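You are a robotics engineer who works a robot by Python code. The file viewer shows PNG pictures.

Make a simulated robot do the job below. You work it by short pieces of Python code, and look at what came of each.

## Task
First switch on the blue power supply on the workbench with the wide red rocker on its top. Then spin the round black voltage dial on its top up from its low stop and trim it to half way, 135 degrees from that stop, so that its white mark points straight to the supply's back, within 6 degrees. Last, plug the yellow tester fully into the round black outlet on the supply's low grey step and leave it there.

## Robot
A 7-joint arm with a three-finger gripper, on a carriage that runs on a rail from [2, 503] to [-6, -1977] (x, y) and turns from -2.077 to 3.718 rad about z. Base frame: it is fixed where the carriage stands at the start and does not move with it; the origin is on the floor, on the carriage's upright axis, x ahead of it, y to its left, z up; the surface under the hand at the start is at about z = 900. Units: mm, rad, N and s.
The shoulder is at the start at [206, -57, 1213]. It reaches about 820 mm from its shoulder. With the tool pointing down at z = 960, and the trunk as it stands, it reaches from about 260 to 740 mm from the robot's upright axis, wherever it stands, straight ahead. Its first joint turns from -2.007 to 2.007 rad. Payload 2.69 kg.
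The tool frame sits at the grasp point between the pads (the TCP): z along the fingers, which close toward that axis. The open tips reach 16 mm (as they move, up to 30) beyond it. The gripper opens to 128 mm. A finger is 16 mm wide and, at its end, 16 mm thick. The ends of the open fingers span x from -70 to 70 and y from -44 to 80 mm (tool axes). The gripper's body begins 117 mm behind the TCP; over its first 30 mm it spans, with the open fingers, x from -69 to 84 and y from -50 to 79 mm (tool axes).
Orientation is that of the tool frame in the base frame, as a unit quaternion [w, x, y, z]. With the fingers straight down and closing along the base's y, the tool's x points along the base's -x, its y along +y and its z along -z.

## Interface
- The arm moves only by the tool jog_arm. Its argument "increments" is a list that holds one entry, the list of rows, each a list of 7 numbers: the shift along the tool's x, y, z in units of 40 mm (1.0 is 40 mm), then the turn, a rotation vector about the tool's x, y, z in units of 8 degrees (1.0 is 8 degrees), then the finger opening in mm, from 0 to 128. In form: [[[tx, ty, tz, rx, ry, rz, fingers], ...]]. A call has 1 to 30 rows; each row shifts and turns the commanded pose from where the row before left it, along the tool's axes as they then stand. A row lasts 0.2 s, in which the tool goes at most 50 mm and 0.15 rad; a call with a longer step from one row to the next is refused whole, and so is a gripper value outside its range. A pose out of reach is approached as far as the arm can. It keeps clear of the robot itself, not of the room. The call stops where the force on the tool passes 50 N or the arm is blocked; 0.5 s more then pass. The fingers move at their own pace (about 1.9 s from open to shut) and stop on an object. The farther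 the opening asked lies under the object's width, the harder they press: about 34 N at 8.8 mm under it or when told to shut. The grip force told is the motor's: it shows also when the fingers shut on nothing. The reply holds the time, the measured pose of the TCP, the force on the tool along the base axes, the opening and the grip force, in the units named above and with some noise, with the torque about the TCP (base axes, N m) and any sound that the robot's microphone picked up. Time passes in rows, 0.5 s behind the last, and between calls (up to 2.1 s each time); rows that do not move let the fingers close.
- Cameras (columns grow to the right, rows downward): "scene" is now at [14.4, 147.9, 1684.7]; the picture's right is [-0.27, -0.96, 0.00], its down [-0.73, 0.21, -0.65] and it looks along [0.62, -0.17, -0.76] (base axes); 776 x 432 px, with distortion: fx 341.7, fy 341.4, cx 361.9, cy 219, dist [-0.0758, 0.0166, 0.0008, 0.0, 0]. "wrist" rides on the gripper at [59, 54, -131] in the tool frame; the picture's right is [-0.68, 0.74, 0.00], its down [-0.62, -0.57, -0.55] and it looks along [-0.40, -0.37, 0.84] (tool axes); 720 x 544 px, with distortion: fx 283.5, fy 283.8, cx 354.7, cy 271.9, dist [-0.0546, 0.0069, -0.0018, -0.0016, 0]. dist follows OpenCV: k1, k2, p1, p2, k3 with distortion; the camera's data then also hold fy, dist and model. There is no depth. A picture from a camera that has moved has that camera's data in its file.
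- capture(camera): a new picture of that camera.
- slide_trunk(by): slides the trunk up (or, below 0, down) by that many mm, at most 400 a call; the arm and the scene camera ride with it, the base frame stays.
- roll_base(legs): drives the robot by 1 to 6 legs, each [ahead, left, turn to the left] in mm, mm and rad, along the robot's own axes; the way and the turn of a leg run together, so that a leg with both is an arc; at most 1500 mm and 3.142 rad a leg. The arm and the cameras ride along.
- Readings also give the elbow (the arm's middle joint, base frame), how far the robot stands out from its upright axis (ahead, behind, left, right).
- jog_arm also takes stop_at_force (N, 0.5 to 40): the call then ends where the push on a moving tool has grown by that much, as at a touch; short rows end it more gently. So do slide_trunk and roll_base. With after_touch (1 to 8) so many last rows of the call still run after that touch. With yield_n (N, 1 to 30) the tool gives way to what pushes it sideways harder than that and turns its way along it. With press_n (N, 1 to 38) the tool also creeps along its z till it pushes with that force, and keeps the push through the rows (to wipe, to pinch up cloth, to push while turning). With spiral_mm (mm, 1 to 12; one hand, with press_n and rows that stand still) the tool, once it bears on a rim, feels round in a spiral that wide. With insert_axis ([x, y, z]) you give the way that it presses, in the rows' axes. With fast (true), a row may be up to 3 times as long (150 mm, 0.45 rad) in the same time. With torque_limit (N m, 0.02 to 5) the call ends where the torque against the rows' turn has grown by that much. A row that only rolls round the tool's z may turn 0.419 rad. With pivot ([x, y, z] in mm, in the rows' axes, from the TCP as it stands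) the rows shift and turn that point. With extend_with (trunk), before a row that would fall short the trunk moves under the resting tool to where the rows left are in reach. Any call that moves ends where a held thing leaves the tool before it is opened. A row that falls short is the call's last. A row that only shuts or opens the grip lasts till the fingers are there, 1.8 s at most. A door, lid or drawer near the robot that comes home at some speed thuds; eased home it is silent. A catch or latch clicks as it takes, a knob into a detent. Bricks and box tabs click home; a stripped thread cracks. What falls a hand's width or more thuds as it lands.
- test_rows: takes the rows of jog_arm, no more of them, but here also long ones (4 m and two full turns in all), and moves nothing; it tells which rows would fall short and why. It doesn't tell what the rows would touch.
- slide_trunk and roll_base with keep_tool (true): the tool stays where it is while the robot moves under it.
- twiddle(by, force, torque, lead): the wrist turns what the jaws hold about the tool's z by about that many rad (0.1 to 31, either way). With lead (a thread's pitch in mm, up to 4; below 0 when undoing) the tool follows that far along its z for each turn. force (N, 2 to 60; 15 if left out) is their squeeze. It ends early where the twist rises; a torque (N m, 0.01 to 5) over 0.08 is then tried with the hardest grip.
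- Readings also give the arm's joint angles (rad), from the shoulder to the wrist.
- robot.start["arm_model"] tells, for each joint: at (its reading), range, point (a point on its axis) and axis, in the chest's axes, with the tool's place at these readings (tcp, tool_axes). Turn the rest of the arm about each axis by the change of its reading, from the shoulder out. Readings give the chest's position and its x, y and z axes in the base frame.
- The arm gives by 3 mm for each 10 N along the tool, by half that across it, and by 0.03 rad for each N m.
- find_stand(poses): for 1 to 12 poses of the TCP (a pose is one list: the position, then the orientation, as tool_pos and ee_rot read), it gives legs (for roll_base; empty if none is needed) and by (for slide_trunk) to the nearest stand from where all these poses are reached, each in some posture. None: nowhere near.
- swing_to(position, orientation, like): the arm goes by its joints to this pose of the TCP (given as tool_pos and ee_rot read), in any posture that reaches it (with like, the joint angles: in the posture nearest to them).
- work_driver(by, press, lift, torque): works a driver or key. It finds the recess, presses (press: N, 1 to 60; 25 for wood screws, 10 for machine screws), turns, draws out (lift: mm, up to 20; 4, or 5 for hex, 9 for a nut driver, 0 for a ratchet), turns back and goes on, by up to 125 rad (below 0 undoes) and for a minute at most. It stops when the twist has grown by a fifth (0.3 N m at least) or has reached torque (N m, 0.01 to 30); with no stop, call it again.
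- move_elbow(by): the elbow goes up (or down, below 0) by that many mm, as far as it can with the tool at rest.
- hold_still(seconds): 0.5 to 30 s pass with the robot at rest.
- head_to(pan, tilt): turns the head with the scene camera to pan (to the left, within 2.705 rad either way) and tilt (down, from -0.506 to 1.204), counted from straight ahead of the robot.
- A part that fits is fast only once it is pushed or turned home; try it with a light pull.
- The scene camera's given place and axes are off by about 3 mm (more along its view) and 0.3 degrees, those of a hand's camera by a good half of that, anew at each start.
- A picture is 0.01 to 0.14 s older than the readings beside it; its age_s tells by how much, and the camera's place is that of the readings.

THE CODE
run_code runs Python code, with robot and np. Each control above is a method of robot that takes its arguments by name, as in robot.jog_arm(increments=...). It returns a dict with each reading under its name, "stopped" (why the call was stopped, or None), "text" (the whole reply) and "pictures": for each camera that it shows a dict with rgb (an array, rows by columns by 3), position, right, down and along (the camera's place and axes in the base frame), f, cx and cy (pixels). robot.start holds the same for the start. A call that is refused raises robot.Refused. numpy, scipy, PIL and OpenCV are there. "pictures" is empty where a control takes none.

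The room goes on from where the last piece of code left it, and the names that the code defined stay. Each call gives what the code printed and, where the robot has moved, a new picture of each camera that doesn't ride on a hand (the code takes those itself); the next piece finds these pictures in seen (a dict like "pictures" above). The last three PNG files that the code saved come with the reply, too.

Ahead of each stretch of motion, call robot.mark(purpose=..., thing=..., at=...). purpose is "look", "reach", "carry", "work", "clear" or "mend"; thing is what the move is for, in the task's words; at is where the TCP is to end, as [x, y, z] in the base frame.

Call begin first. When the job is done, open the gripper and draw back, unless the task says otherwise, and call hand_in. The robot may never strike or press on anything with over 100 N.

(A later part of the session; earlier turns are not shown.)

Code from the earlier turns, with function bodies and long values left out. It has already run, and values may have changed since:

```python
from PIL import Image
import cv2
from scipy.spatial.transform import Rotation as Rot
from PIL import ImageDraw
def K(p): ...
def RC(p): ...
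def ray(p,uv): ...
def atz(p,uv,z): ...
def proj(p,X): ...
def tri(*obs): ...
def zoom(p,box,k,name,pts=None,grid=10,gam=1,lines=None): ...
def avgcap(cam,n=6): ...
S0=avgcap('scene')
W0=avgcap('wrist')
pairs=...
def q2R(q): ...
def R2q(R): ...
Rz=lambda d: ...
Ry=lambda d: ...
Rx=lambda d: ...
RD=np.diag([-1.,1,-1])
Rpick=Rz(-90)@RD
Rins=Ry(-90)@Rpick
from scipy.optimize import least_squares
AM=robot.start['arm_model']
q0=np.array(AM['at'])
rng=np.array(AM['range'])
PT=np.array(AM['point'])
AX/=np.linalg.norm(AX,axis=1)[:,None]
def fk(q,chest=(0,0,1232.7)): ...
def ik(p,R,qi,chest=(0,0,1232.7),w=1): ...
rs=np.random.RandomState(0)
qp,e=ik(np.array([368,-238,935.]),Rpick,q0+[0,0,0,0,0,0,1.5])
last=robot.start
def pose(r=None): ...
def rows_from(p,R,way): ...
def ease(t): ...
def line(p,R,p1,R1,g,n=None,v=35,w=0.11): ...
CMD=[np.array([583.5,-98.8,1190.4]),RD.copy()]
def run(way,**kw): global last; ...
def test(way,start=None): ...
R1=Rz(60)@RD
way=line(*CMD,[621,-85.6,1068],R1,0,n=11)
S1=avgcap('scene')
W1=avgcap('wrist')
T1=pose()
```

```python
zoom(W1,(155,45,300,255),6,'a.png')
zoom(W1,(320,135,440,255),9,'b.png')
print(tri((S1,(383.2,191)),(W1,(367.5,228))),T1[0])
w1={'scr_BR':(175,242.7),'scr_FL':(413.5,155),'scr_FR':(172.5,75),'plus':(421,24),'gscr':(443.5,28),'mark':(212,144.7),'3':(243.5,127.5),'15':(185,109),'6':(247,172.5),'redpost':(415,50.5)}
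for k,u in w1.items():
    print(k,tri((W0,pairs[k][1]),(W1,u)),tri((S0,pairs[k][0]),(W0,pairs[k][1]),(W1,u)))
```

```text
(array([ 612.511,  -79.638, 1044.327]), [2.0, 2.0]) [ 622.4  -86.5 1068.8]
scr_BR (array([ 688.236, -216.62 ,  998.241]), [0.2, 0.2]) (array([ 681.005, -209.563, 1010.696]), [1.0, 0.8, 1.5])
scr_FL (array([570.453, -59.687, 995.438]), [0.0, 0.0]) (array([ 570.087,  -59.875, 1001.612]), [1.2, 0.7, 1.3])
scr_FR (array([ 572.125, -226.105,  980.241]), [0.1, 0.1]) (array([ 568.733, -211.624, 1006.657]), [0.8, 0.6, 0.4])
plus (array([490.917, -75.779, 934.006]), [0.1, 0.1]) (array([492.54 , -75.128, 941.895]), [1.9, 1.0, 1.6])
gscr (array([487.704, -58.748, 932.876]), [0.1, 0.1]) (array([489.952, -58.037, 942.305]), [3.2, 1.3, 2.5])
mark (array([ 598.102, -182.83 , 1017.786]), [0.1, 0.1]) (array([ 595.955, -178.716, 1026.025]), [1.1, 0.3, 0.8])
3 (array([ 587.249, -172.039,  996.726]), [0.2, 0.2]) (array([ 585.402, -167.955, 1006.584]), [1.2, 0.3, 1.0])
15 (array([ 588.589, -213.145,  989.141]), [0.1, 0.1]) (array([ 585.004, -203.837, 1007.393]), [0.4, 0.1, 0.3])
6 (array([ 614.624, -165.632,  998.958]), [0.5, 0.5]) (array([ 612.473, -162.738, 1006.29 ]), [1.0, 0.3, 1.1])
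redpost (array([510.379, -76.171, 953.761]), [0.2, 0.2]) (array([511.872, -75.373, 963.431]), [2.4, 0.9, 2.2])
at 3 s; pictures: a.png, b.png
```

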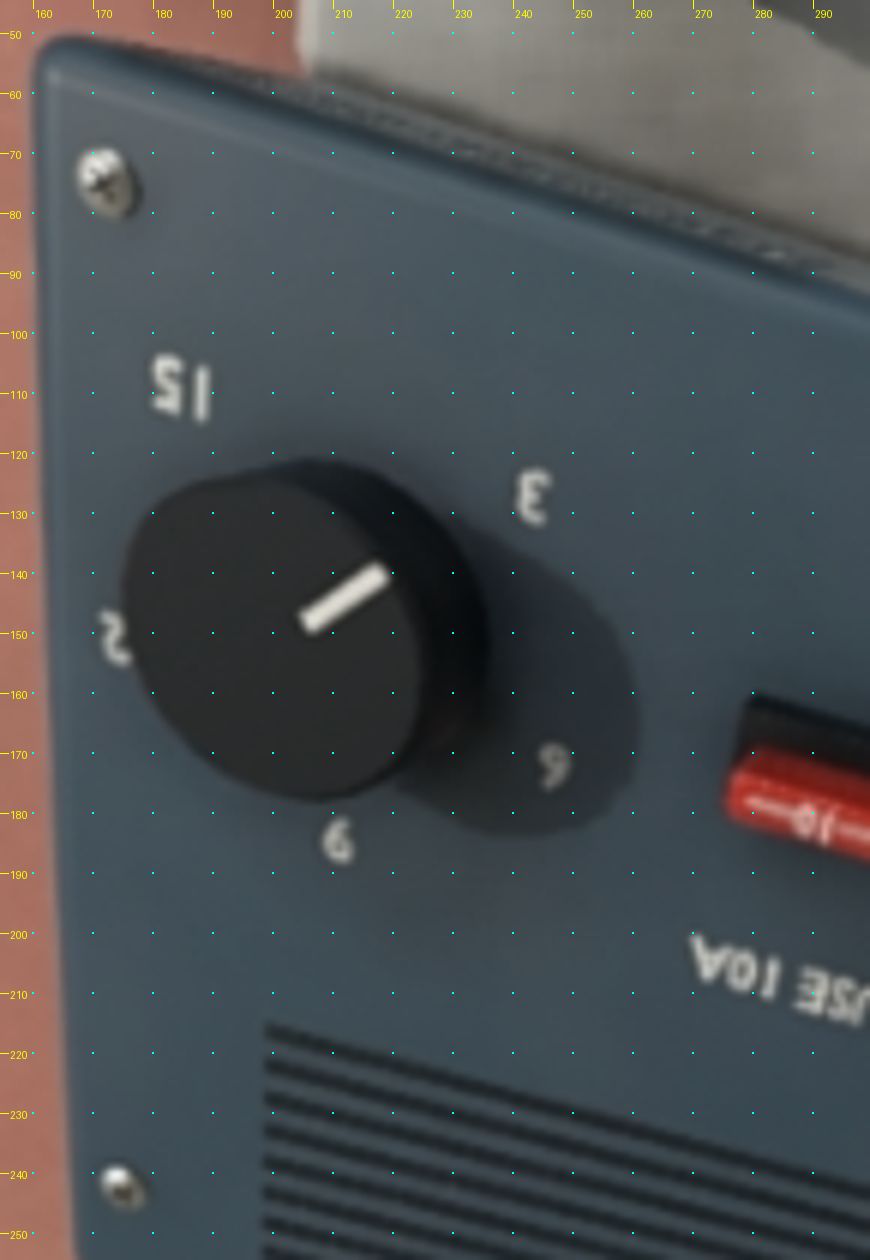

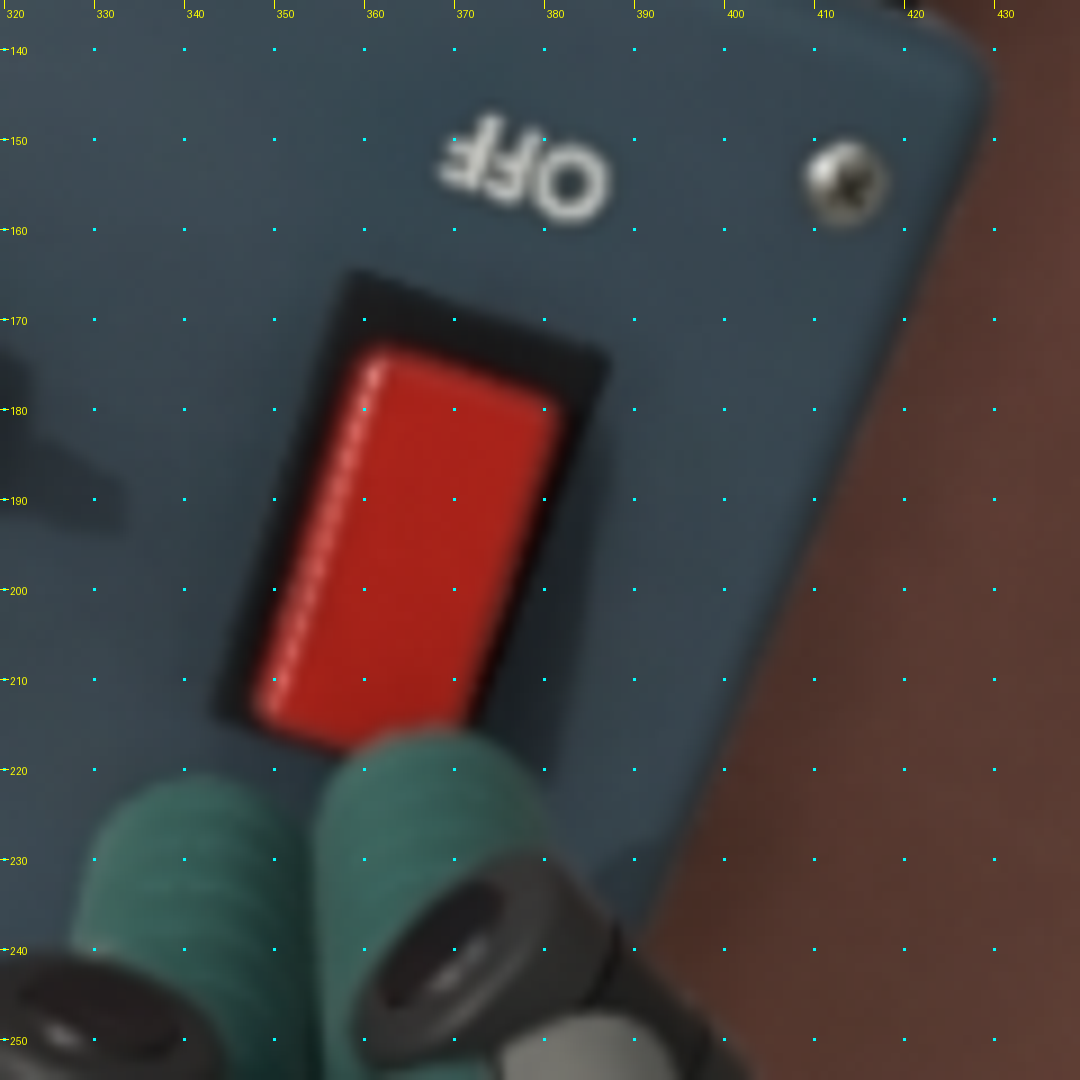

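```python
VIEWS={'S0':(S0,'s'),'W0':(W0,'w'),'W1':(W1,'w')}
OBS=[]
for k,(a,b) in pairs.items(): OBS+= [('S0',k,a),('W0',k,b)]
w1.update({'scr_FL':(413.4,154.9),'scr_FR':(172.7,74.8),'scr_BR':(175,242.6),'mark':(211.9,144.2),'3':(243.4,127.2),'15':(184.7,109),'6':(246.8,172.3),'rockFL':(382.5,179),'rockFR':(360.5,172),'rockBR':(347,214.5)})
OBS+=[('W1',k,u) for k,u in w1.items()]
PLANES=[['scr_BL','scr_BR','scr_FL','scr_FR','3','15','6'],['plus','minus','gscr']]
def corr(p,c):
    R=RC(p);q=dict(p);q['position']=np.array(p['position'])+R@c[:3];R=R@cv2.Rodrigues(np.radians(c[3:6]))[0]
    q['right'],q['down'],q['along']=R.T;return q
def BA():
    global CC,PP
    names=sorted({o[1] for o in OBS}); vn=list(VIEWS)
    X0=np.array([tri(*[(VIEWS[v][0],u) for v,k,u in OBS if k==n])[0] for n in names])
    nv=len(vn)
    def f(x):
        c={'s':x[:6],'w':x[6:12]};dv=x[12:12+6*nv].reshape(-1,6);X=dict(zip(names,x[12+6*nv:].reshape(-1,3)))
        r=[c['s']/[2.5,2.5,4,.25,.25,.25],c['w']/[1.4,1.4,2.2,.15,.15,.15],(dv/[.25,.25,.25,.04,.04,.04]).ravel()]
        for i,v in enumerate(vn):
            p,t=VIEWS[v];o=[(k,u) for vv,k,u in OBS if vv==v]
            r.append((proj(corr(p,c[t]+dv[i]),[X[k] for k,u in o])-[u for k,u in o]).ravel()/0.4)
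        for pl in PLANES:
            z=np.array([X[k][2]-(0.7 if 'scr' in k else 0) for k in pl]);r.append((z-z.mean())/0.3)
        return np.concatenate(r)
    s=least_squares(f,np.r_[np.zeros(12+6*nv),X0.ravel()],loss='soft_l1',x_scale='jac')
    CC={'s':s.x[:6],'w':s.x[6:12]};PP=dict(zip(names,s.x[12+6*nv:].reshape(-1,3)))
    print(CC,np.sqrt(np.mean(s.fun**2)))
    for k in names: print(k,PP[k].round(1))
BA()
def circ(p,uvs,z):
    X=np.array([atz(p,u,z)[:2] for u in uvs]);A=np.c_[2*X,np.ones(len(X))];s=np.linalg.lstsq(A,(X**2).sum(1),rcond=None)[0]
    r=np.sqrt(s[2]+s[0]**2+s[1]**2);return s[:2].round(1),round(r,1),round(np.std(np.linalg.norm(X-s[:2],axis=1)),2)
W1c=corr(W1,CC['w'])
for z in (1020,1022,1024):print(z,circ(W1c,[(174.6,143),(180,129),(190,124),(207,126),(224.5,152),(222,168),(208,178),(190,172),(179,160)],z))
for z in (1004,1006):print(z,circ(W1c,[(207,121),(220,125),(230,134),(236,153),(232,167)],z))
print(atz(W1c,(210.7,184.7),1005))
```

```text
{'s': array([ 0.251,  1.108, -5.612, -0.19 ,  0.09 , -0.002]), 'w': array([-0.136,  0.246,  0.718,  0.005,  0.063,  0.037])} 0.3902716338323772
15 [ 587.7 -209.4  996.1]
3 [ 587.8 -172.   996.1]
6 [ 616.1 -166.5  996.1]
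dialc [ 606.2 -190.9 1012.2]
gscr [488.9 -58.9 936. ]
mark [ 598.8 -183.2 1016.1]
minus [ 489.8 -116.2  935.4]
outlet [ 516.2 -186.2  971. ]
plus [491.8 -75.6 935.4]
redpost [511.2 -76.2 956.6]
rockBL [ 621.6  -75.1 1007.4]
rockBR [ 621.3  -91.4 1007. ]
rockFL [ 591.7  -74.8 1000. ]
rockFR [591.8 -90.8 999.3]
scr_BL [689.1 -60.2 996.8]
scr_BR [ 689.3 -217.   996.8]
scr_FL [570.7 -59.9 996.7]
scr_FR [ 570.5 -216.6  996.8]
1020 (array([ 603.9, -188.3]), np.float64(15.3), np.float64(0.36))
1022 (array([ 603.3, -187.4]), np.float64(15.1), np.float64(0.36))
1024 (array([ 602.6, -186.5]), np.float64(14.9), np.float64(0.35))
1004 (array([ 604.6, -188.1]), np.float64(16.1), np.float64(0.18))
1006 (array([ 604. , -187.3]), np.float64(15.9), np.float64(0.18))
[ 628.915 -187.146 1005.   ]
at 3 s; pictures: none, as the robot has not moved
```

```python
robot.mark(purpose='work',thing='wide red rocker',at=[623,-87,1028])
way=line(*CMD,[622.7,-86.8,1040],R1,0,n=4)+[([622.7,-86.8,z],R1,0) for z in np.arange(1038.5,1019,-1.5)]
run(way,stop_at_force=8)
S2=avgcap('scene');W2=avgcap('wrist')
Image.fromarray(W2['rgb']).resize((1440,1088),Image.LANCZOS).save('w.png')
zoom(S2,(345,160,445,260),10,'a.png')
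```

```text
time: 5.6
tool_pos: [622.5, -85.2, 1035.5]
ee_rot: [-0.002, -0.5, 0.866, -0.001]
contact_force: [1.3, -0.3, 1.1]
ft_torque: [0.02, -0.01, 0.01]
grip_width: 2.4
finger_force: 34.0
joint angles: [0.457, -0.417, 0.716, 1.491, -0.3, 1.098, -1.381]
elbow: [416.8, -77.8, 1424.9]
joints allow a turn about the tool's z of: [4.538, -1.571]
trunk travel left (down, up): [-850.0, 140.0]
robot x, y, heading: [-2.6, 2.1, 0.0]
stands out: [692.0, 219.0, 713.0, 2187.0]
chest position: [-0.8, -0.8, 1232.6]
chest axes: [[1.0, 0.0, 0.0001], [0.0, 1.0, 0.0], [-0.0001, 0.0, 1.0]]
head pan, tilt: [-0.274, 0.869]
heard: click
stopped in row 11: the force on the tool changed by as much as was asked; the commanded pose now lies on the row's line, as far along as the tool got
STOPPED stopped in row 11: the force on the tool changed by as much as was asked; the commanded pose now lies on the row's line, as far along as the tool got
err [0. 0. 0.] [0. 0. 0.]
at 6 s; pictures: scene, w.png, a.png
```

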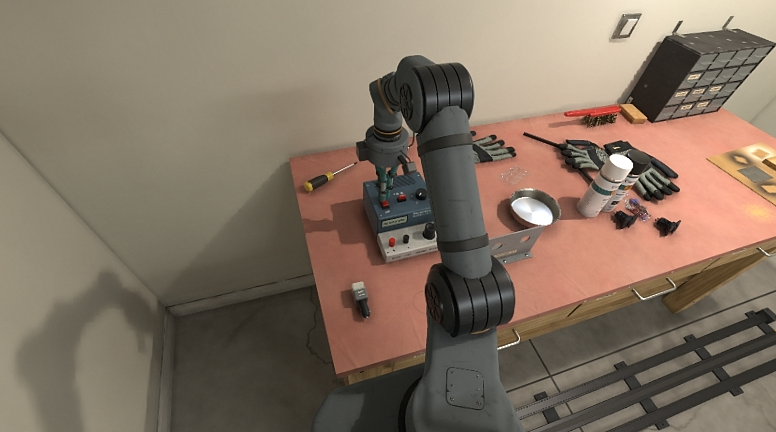

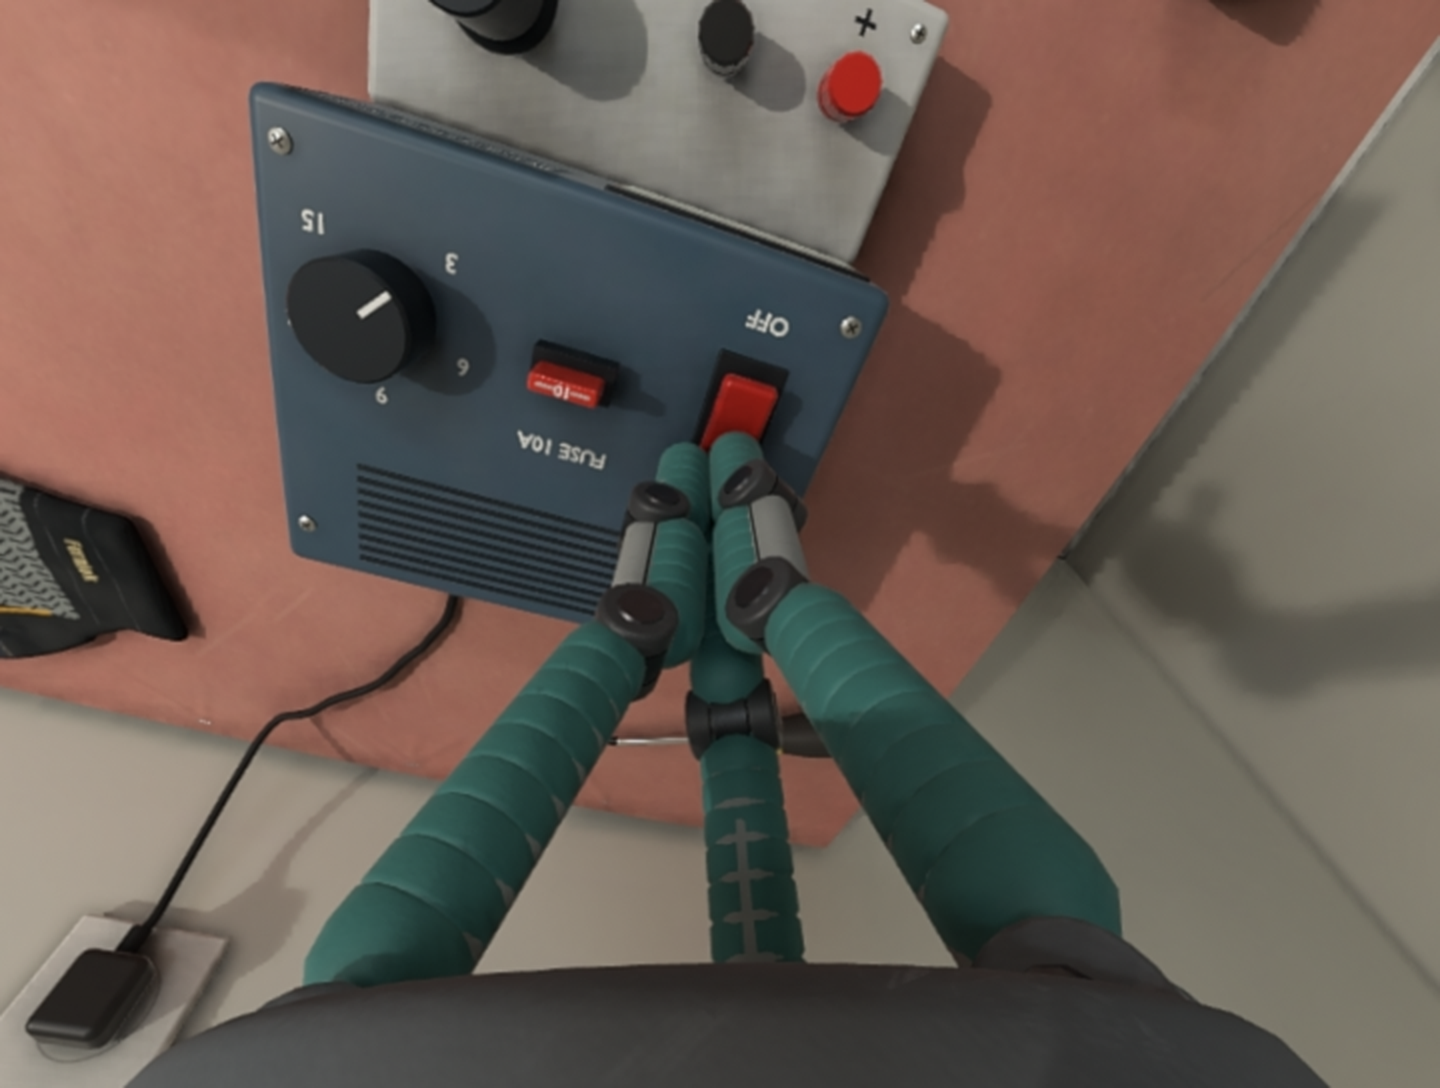

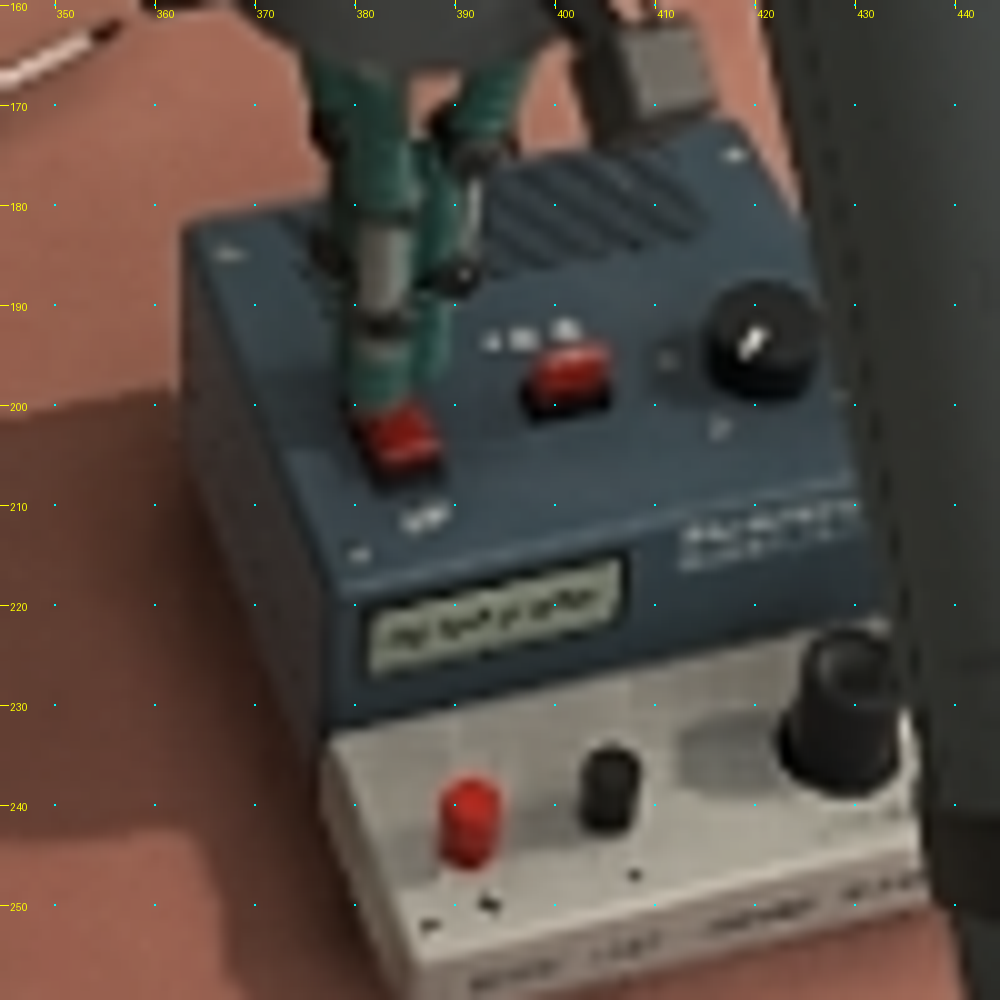

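```python
from scipy.interpolate import CubicSpline, PchipInterpolator
for z in (1014,1015,1016):print(z,circ(W1c,[(174.6,143),(180,129),(190,124),(207,126),(224.5,152),(222,168),(208,178),(190,172),(179,160)],z))
robot.mark(purpose='clear',thing='wide red rocker',at=[622,-89,1056])
run([([622.5,-86,1044],R1,0),([622,-89,1056],R1,0)][:0] or [([622.5,-86,1044],R1,0)][:0] or None) if False else None
robot.mark(purpose='reach',thing='round black voltage dial',at=[606.3,-190.8,1031])
way=[([622.5,-85.5,1043],R1,0),([622,-88,1055],R1,0),([620,-100,1065],R1,50),([617,-121,1070],R1,50),([613,-146,1071],R1,50),([609.5,-169,1069],R1,50),([607,-185,1064],R1,50),([606.3,-190.8,1057],R1,50)]
run(way)
S3=avgcap('scene');W3=avgcap('wrist');T3=pose()
Image.fromarray(W3['rgb']).resize((1440,1088),Image.LANCZOS).save('w.png')
zoom(S3,(360,150,460,250),10,'a.png')
```

```text
1014 (array([ 605.8, -191. ]), np.float64(15.8), np.float64(0.37))
1015 (array([ 605.5, -190.5]), np.float64(15.7), np.float64(0.37))
1016 (array([ 605.2, -190.1]), np.float64(15.6), np.float64(0.37))
time: 7.7
tool_pos: [604.9, -193.1, 1057.0]
ee_rot: [0.003, -0.5, 0.866, 0.001]
contact_force: [0.2, 0.1, -0.1]
ft_torque: [-0.01, -0.01, 0.03]
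grip_width: 50.6
finger_force: 0.1
joint angles: [0.583, -0.326, 0.696, 1.429, -0.318, 1.19, -1.634]
elbow: [397.9, -139.1, 1429.6]
joints allow a turn about the tool's z of: [4.887, -1.396]
trunk travel left (down, up): [-850.0, 140.0]
robot x, y, heading: [-2.6, 2.1, 0.0]
stands out: [674.0, 219.0, 713.0, 2188.0]
chest position: [-0.8, -0.8, 1232.7]
chest axes: [[1.0, 0.0, 0.0001], [0.0, 1.0, 0.0], [-0.0001, 0.0, 1.0]]
head pan, tilt: [-0.274, 0.869]
err [-1.4 -2.3  0. ] [ 0.27 -0.24  0.  ]
at 8 s; pictures: scene, w.png, a.png
```

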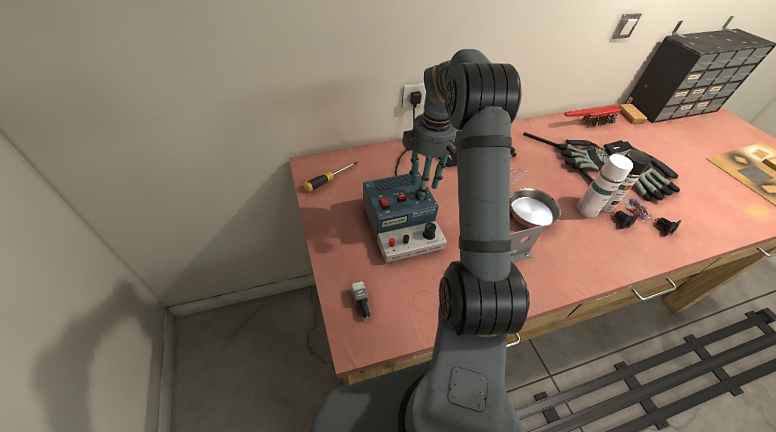

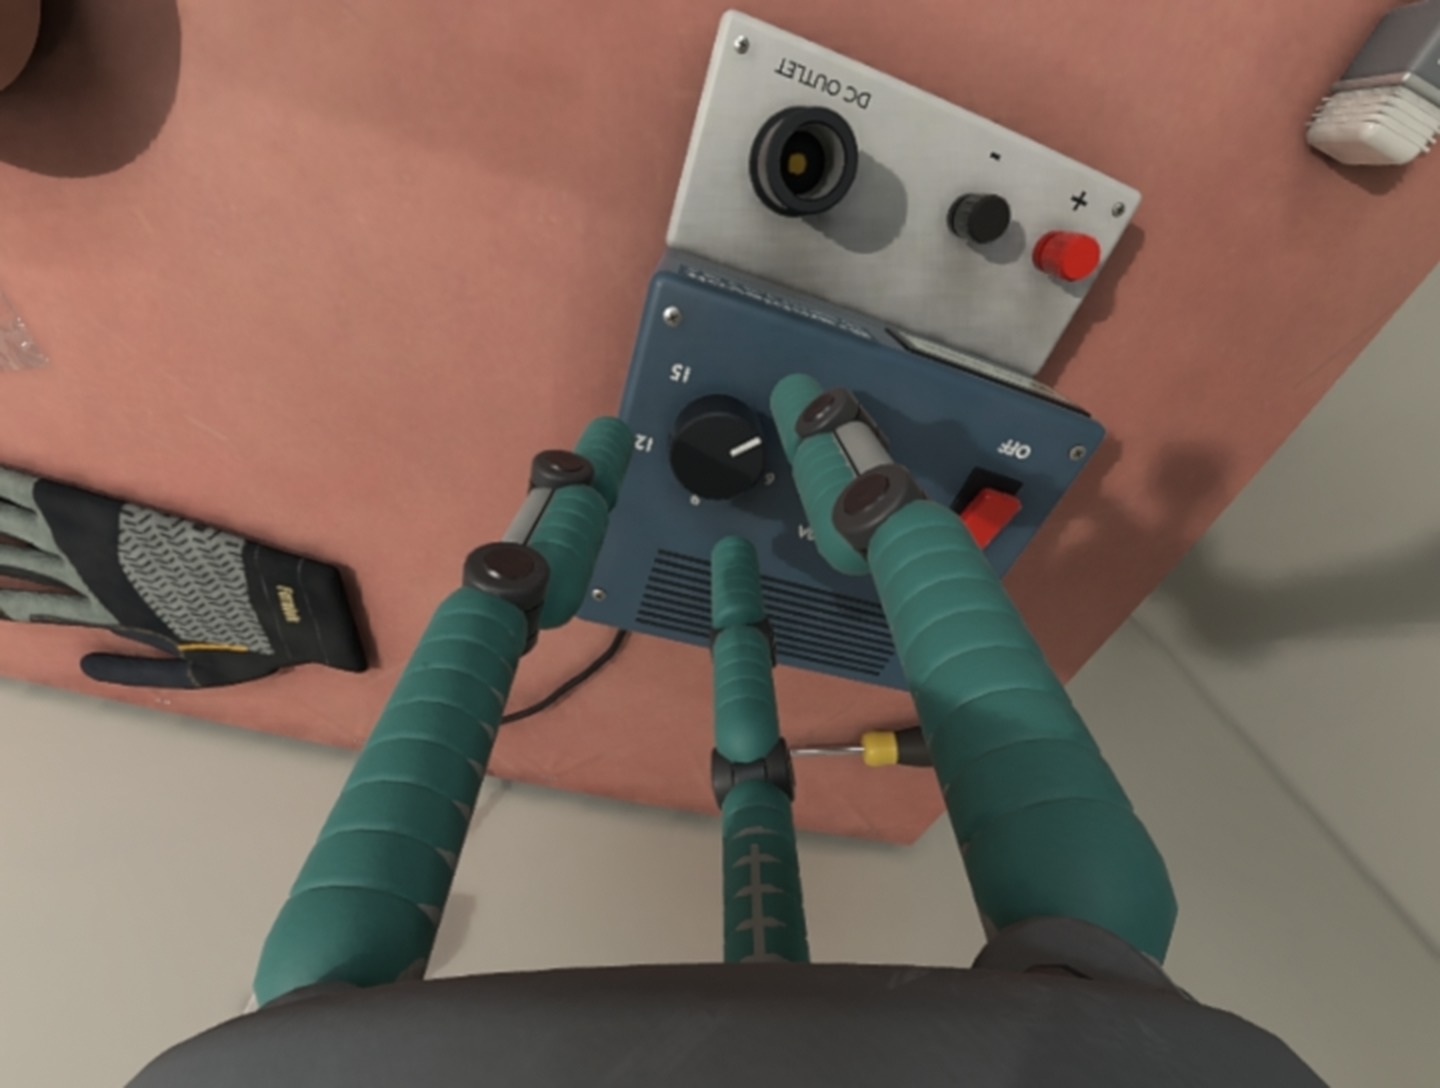

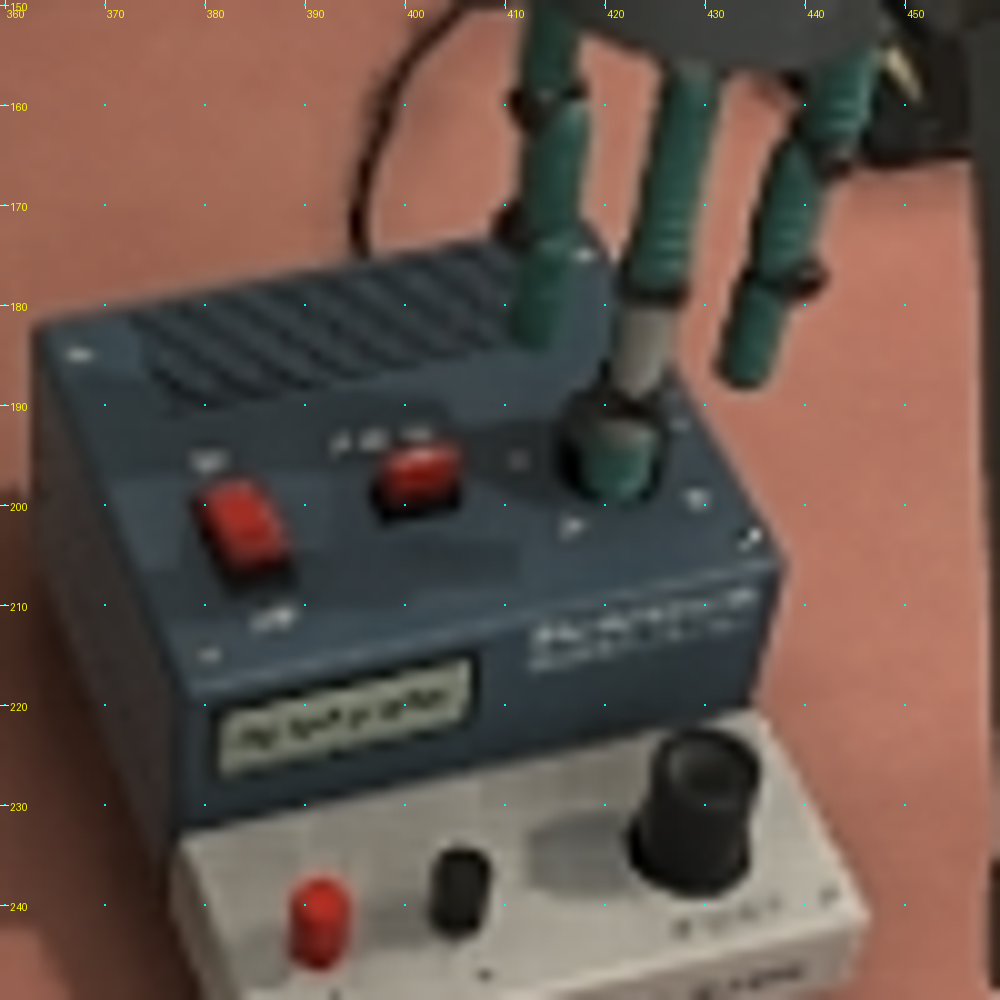

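```python
zoom(W3,(350,0,460,120),9,'a.png',gam=.7)
zoom(W3,(285,140,405,310),7,'b.png',gam=.7)
zoom(W3,(465,60,585,240),6,'c.png')
```

```text
at 8 s; pictures: a.png, b.png, c.png
```

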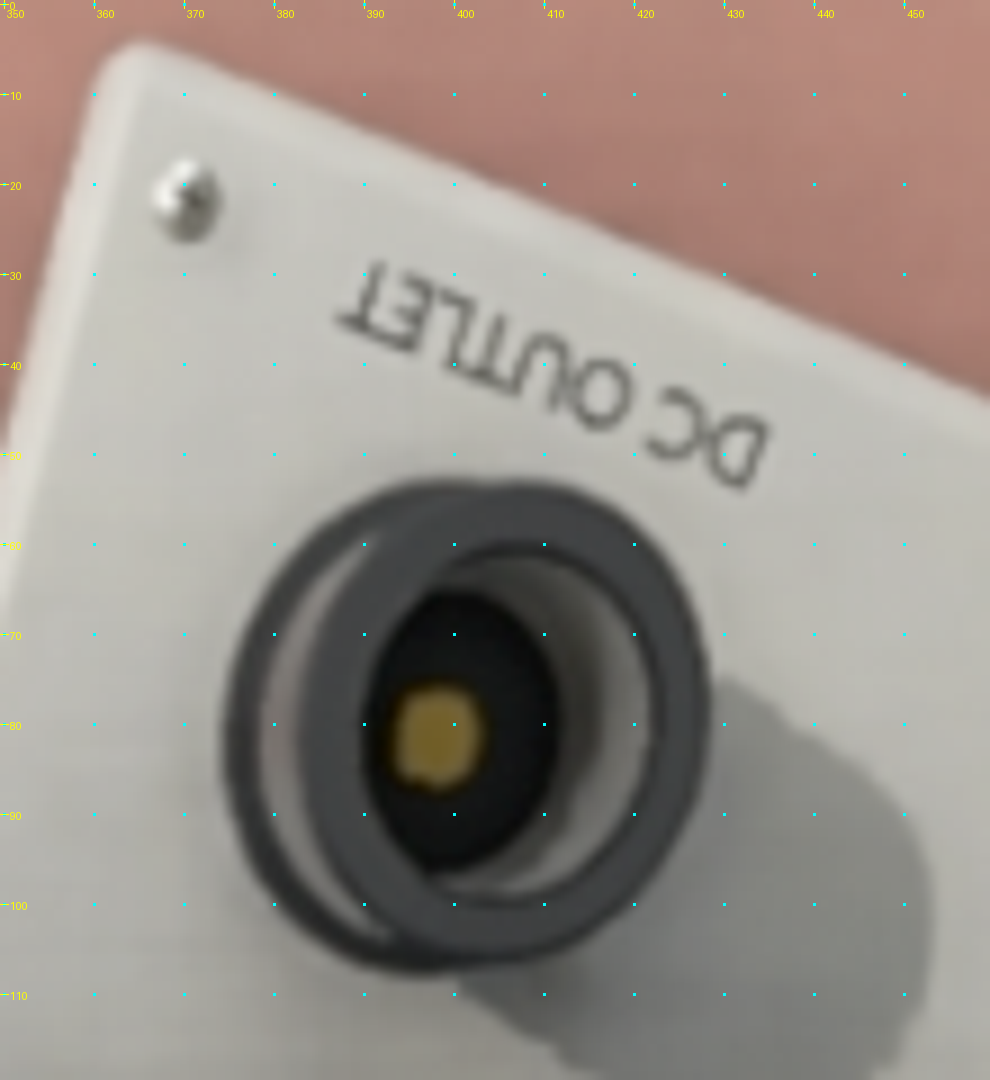

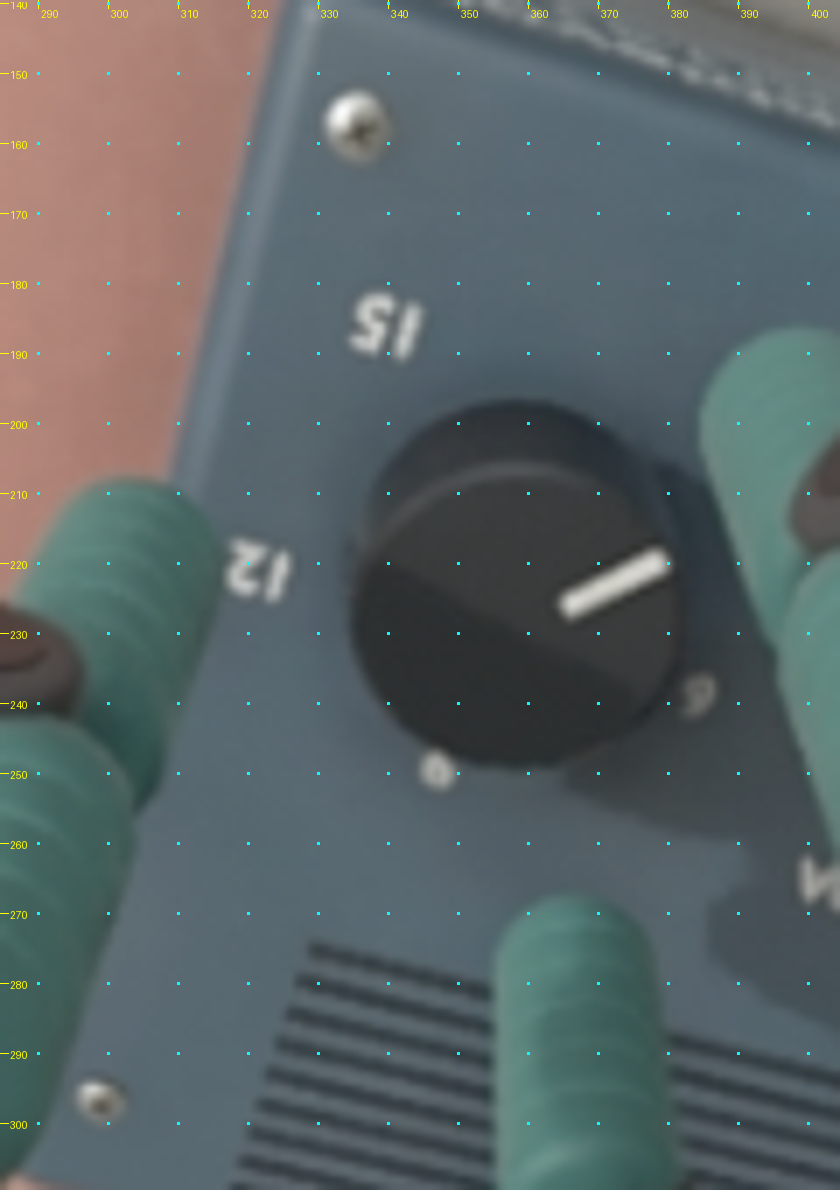

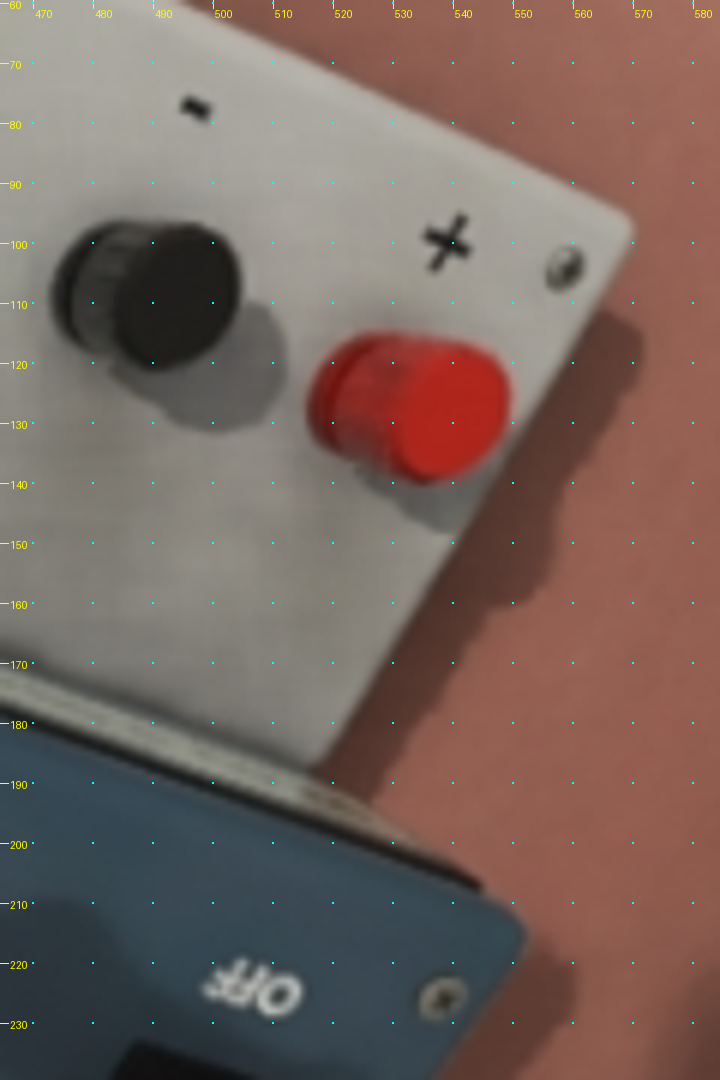

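```python
VIEWS['W3']=(W3,'w')
w3={'scr_FR':(335.7,157.7),'scr_BR':(299,296.8),'scr_FL':(538.5,226),'15':(339.7,186.2),'6':(384.2,239),'mark':(372.3,222.8),'dialc':(358.2,228.5),'plus':(539,100),'minus':(497.2,77.5),'gscr':(558.6,104.3),'redpost':(540,128),'outlet':(405.7,80),'gscr2':(370.3,21.9)}
OBS+=[('W3',k,u) for k,u in w3.items()]+[('W0','gscr2',(241.5,169)),('S0','gscr2',(442.3,238.9))]
PLANES[1].append('gscr2')
BA()
W3c=corr(W3,CC['w']);W1c=corr(W1,CC['w'])
for z in (1014,1015,1016,1017):
    print(z,circ(W1c,[(174.6,143),(180,129),(190,124),(207,126),(224.5,152),(222,168),(208,178),(190,172),(179,160)],z),circ(W3c,[(334.5,228),(340,241),(358,249.5),(375,243),(382.3,227),(358,205.5),(341,213)],z))
print(circ(W3c,[(358,196.5),(342,204),(372,202.5),(338,211)],996))
for z in (969,971,973):print(z,circ(W3c,[(389.7,82),(407,59.6),(421.7,78),(404,99),(416,94),(394,67.5),(417.5,64.5)],z),circ(W3c,[(382.5,81),(408,53),(428.7,78),(404,106.5),(420,98.5),(422,59.5)],z))
a,b=atz(W3c,(365,226.3),1016),atz(W3c,(379.6,219.3),1016);print(a,b,np.degrees(np.arctan2(*(b-a)[1::-1])))
```

```text
{'s': array([ 0.239,  0.794, -2.688, -0.161,  0.097,  0.1  ]), 'w': array([-0.604,  0.397,  0.728,  0.029,  0.079,  0.238])} 0.477644107474424
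15 [ 587.  -208.3  997.7]
3 [ 587.2 -171.2  997.7]
6 [ 615.2 -165.9  997.7]
dialc [ 605.3 -189.7 1014.6]
gscr [489.3 -58.5 937.4]
gscr2 [ 489.3 -216.   937.5]
mark [ 598.1 -182.6 1017. ]
minus [ 490.2 -115.2  936.9]
outlet [ 516.  -185.3  972.2]
plus [492.1 -75.2 936.8]
redpost [511.2 -75.8 958.7]
rockBL [ 621.3  -75.1 1008.5]
rockBR [ 621.   -91.4 1007.8]
rockFL [ 591.5  -74.8 1000.9]
rockFR [ 591.6  -90.7 1000.2]
scr_BL [688.4 -60.4 998.4]
scr_BR [ 687.4 -216.   998.4]
scr_FL [570.6 -59.9 998.4]
scr_FR [ 570.  -215.5  998.3]
1014 (array([ 605.6, -191.1]), np.float64(15.8), np.float64(0.38)) (array([ 605.2, -189.1]), np.float64(15.8), np.float64(0.11))
1015 (array([ 605.3, -190.7]), np.float64(15.7), np.float64(0.37)) (array([ 604.8, -189.3]), np.float64(15.7), np.float64(0.11))
1016 (array([ 605. , -190.2]), np.float64(15.6), np.float64(0.37)) (array([ 604.3, -189.5]), np.float64(15.6), np.float64(0.11))
1017 (array([ 604.7, -189.8]), np.float64(15.5), np.float64(0.37)) (array([ 603.9, -189.6]), np.float64(15.5), np.float64(0.11))
(array([ 604.1, -189.9]), np.float64(14.2), np.float64(0.1))
969 (array([ 515.6, -184.4]), np.float64(10.7), np.float64(0.24)) (array([ 516. , -184.5]), np.float64(14.9), np.float64(0.14))
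971 (array([ 515.7, -184.7]), np.float64(10.6), np.float64(0.23)) (array([ 516.1, -184.8]), np.float64(14.8), np.float64(0.13))
973 (array([ 515.8, -185. ]), np.float64(10.5), np.float64(0.23)) (array([ 516.2, -185.1]), np.float64(14.6), np.float64(0.13))
[ 601.656 -185.895 1016.   ] [ 594.239 -178.446 1016.   ] 134.87899186907356
at 8 s; pictures: none, as the robot has not moved
```

```python
CMD[:]=pose()
D=np.array([604.6,-189.8,1032])
way=line(*CMD,D,R1,42,n=4)+[(D,R1,24)]
run(way)
W4=avgcap('wrist')
zoom(W4,(285,160,435,310),7,'b.png',gam=.7)
```

```text
time: 11.0
tool_pos: [606.2, -190.3, 1030.6]
ee_rot: [-0.001, -0.499, 0.867, -0.001]
contact_force: [-0.7, -3.0, 0.2]
ft_torque: [0.05, -0.12, -0.09]
grip_width: 31.1
finger_force: 22.4
joint angles: [0.581, -0.337, 0.737, 1.473, -0.298, 1.089, -1.581]
elbow: [401.8, -139.2, 1421.8]
joints allow a turn about the tool's z of: [4.887, -1.396]
trunk travel left (down, up): [-850.0, 140.0]
robot x, y, heading: [-2.6, 2.1, 0.0]
stands out: [674.0, 219.0, 713.0, 2187.0]
chest position: [-0.6, -1.3, 1232.7]
chest axes: [[1.0, 0.0, -0.0001], [0.0, 1.0, 0.0004], [0.0001, -0.0004, 1.0]]
head pan, tilt: [-0.274, 0.869]
err [ 1.6 -0.5 -1.4] [-0.16  0.04 -0.16]
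at 11 s; pictures: scene, b.png
```

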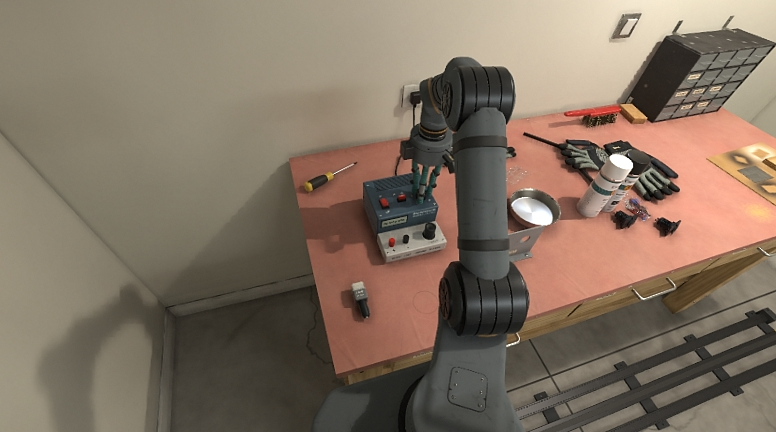

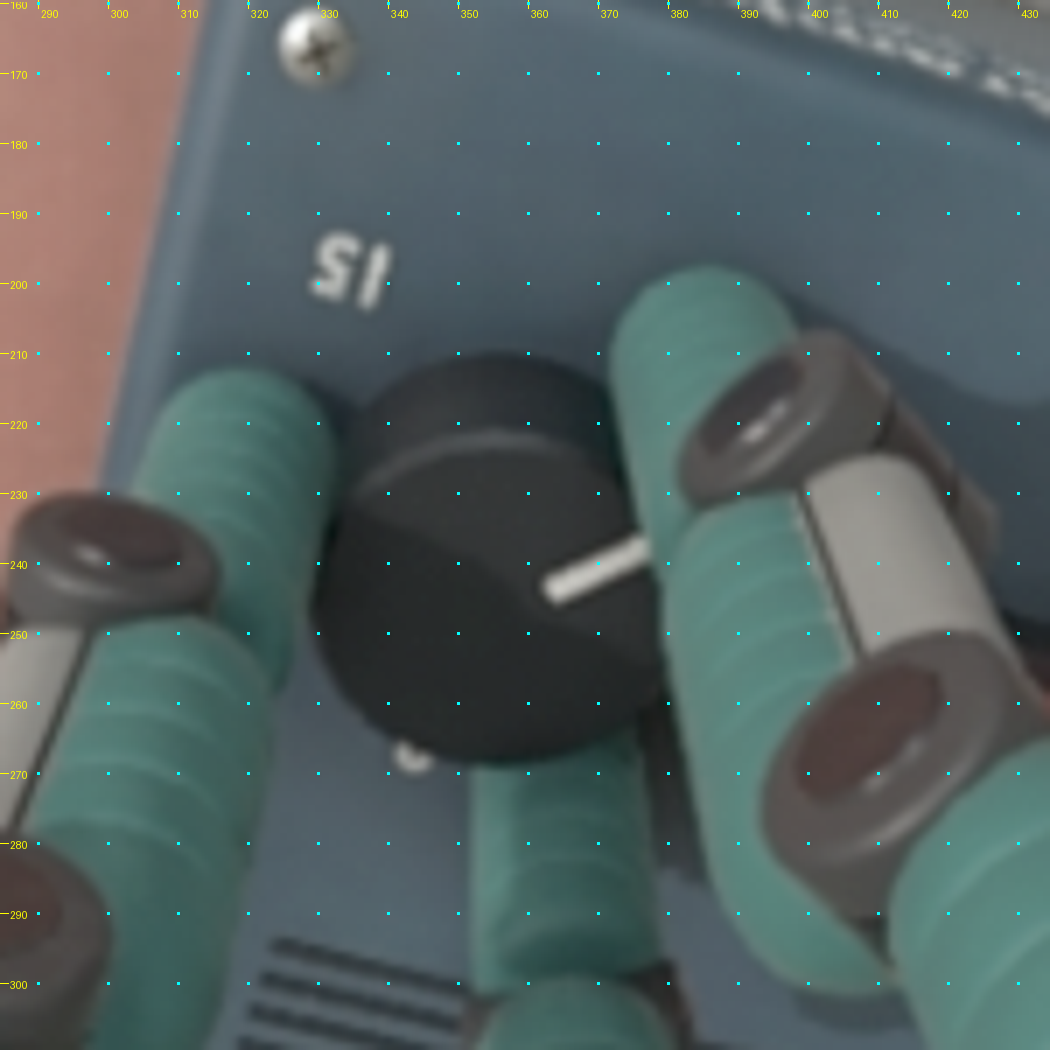

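```python
robot.mark(purpose='work',thing='round black voltage dial',at=D.tolist())
R2=Rz(-135)@R1
way=line(*CMD,D+[0,-0.3,0.3],R2,24,n=12)
run(way,torque_limit=0.8)
W5=avgcap('wrist');W5c=corr(W5,CC['w'])
def ortho(p,c,z,half,k,name,gam=1,marks=None):
    n=int(2*half*k);ii,jj=np.mgrid[0:n,0:n]
    X=np.stack([c[0]+half-(ii+.5)/k,c[1]+half-(jj+.5)/k,np.full(ii.shape,z,float)],-1).reshape(-1,3)
    uv=proj(p,X).reshape(n,n,2).astype(np.float32)
    a=cv2.remap(p['rgb'],uv[...,0],uv[...,1],cv2.INTER_CUBIC)
    im=Image.fromarray((255*(a/255.)**gam).astype(np.uint8));d=ImageDraw.Draw(im)
    for x in range(int(np.ceil((c[0]-half)/10))*10,int(c[0]+half),10):
        Y=(c[0]+half-x)*k;d.text((2,Y-4),str(x),fill='yellow')
        for y in range(int(np.ceil((c[1]-half)/10))*10,int(c[1]+half),10):
            Xp=(c[1]+half-y)*k;d.rectangle([Xp-.6,Y-.6,Xp+.6,Y+.6],fill='cyan');d.text((Xp-10,2),str(y),fill='yellow')
    if name: im.save(name)
    return a,X.reshape(n,n,3)
def markang(p,name=None):
    a,X=ortho(p,D,1017,30,10,name);m=(a.min(2)>140)&(np.linalg.norm(X[...,:2]-D[:2],axis=2)<16)
    Q=X[m][:,:2];c=Q.mean(0);v=np.linalg.svd(Q-c,full_matrices=False)[2][0];v*=np.sign(v@(c-D[:2]))
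    print('mark',c,np.degrees(np.arctan2(v[1],v[0])),m.sum())
markang(W5c,'a.png')
Image.fromarray(W5['rgb']).resize((1440,1088),Image.LANCZOS).save('w.png')
```

```text
time: 13.8
tool_pos: [606.3, -191.0, 1031.3]
ee_rot: [0.0, 0.608, 0.794, -0.001]
contact_force: [2.6, -4.3, -0.3]
ft_torque: [0.02, -0.01, 0.04]
grip_width: 31.1
finger_force: 22.3
joint angles: [0.309, 0.035, 0.719, 1.504, -0.29, 1.073, 0.675]
elbow: [413.0, -121.7, 1426.9]
joints allow a turn about the tool's z of: [2.443, -3.84]
trunk travel left (down, up): [-850.0, 140.0]
robot x, y, heading: [-2.6, 2.1, 0.0]
stands out: [669.0, 219.0, 713.0, 2187.0]
chest position: [-0.2, -1.3, 1232.7]
chest axes: [[1.0, 0.0, -0.0004], [0.0, 1.0, 0.0005], [0.0004, -0.0005, 1.0]]
head pan, tilt: [-0.274, 0.869]
err [ 1.7 -0.9 -1. ] [-0.09  0.07  0.11]
mark [ 609.617 -194.067] 21.331486672321248 885
at 14 s; pictures: scene, a.png, w.png
```

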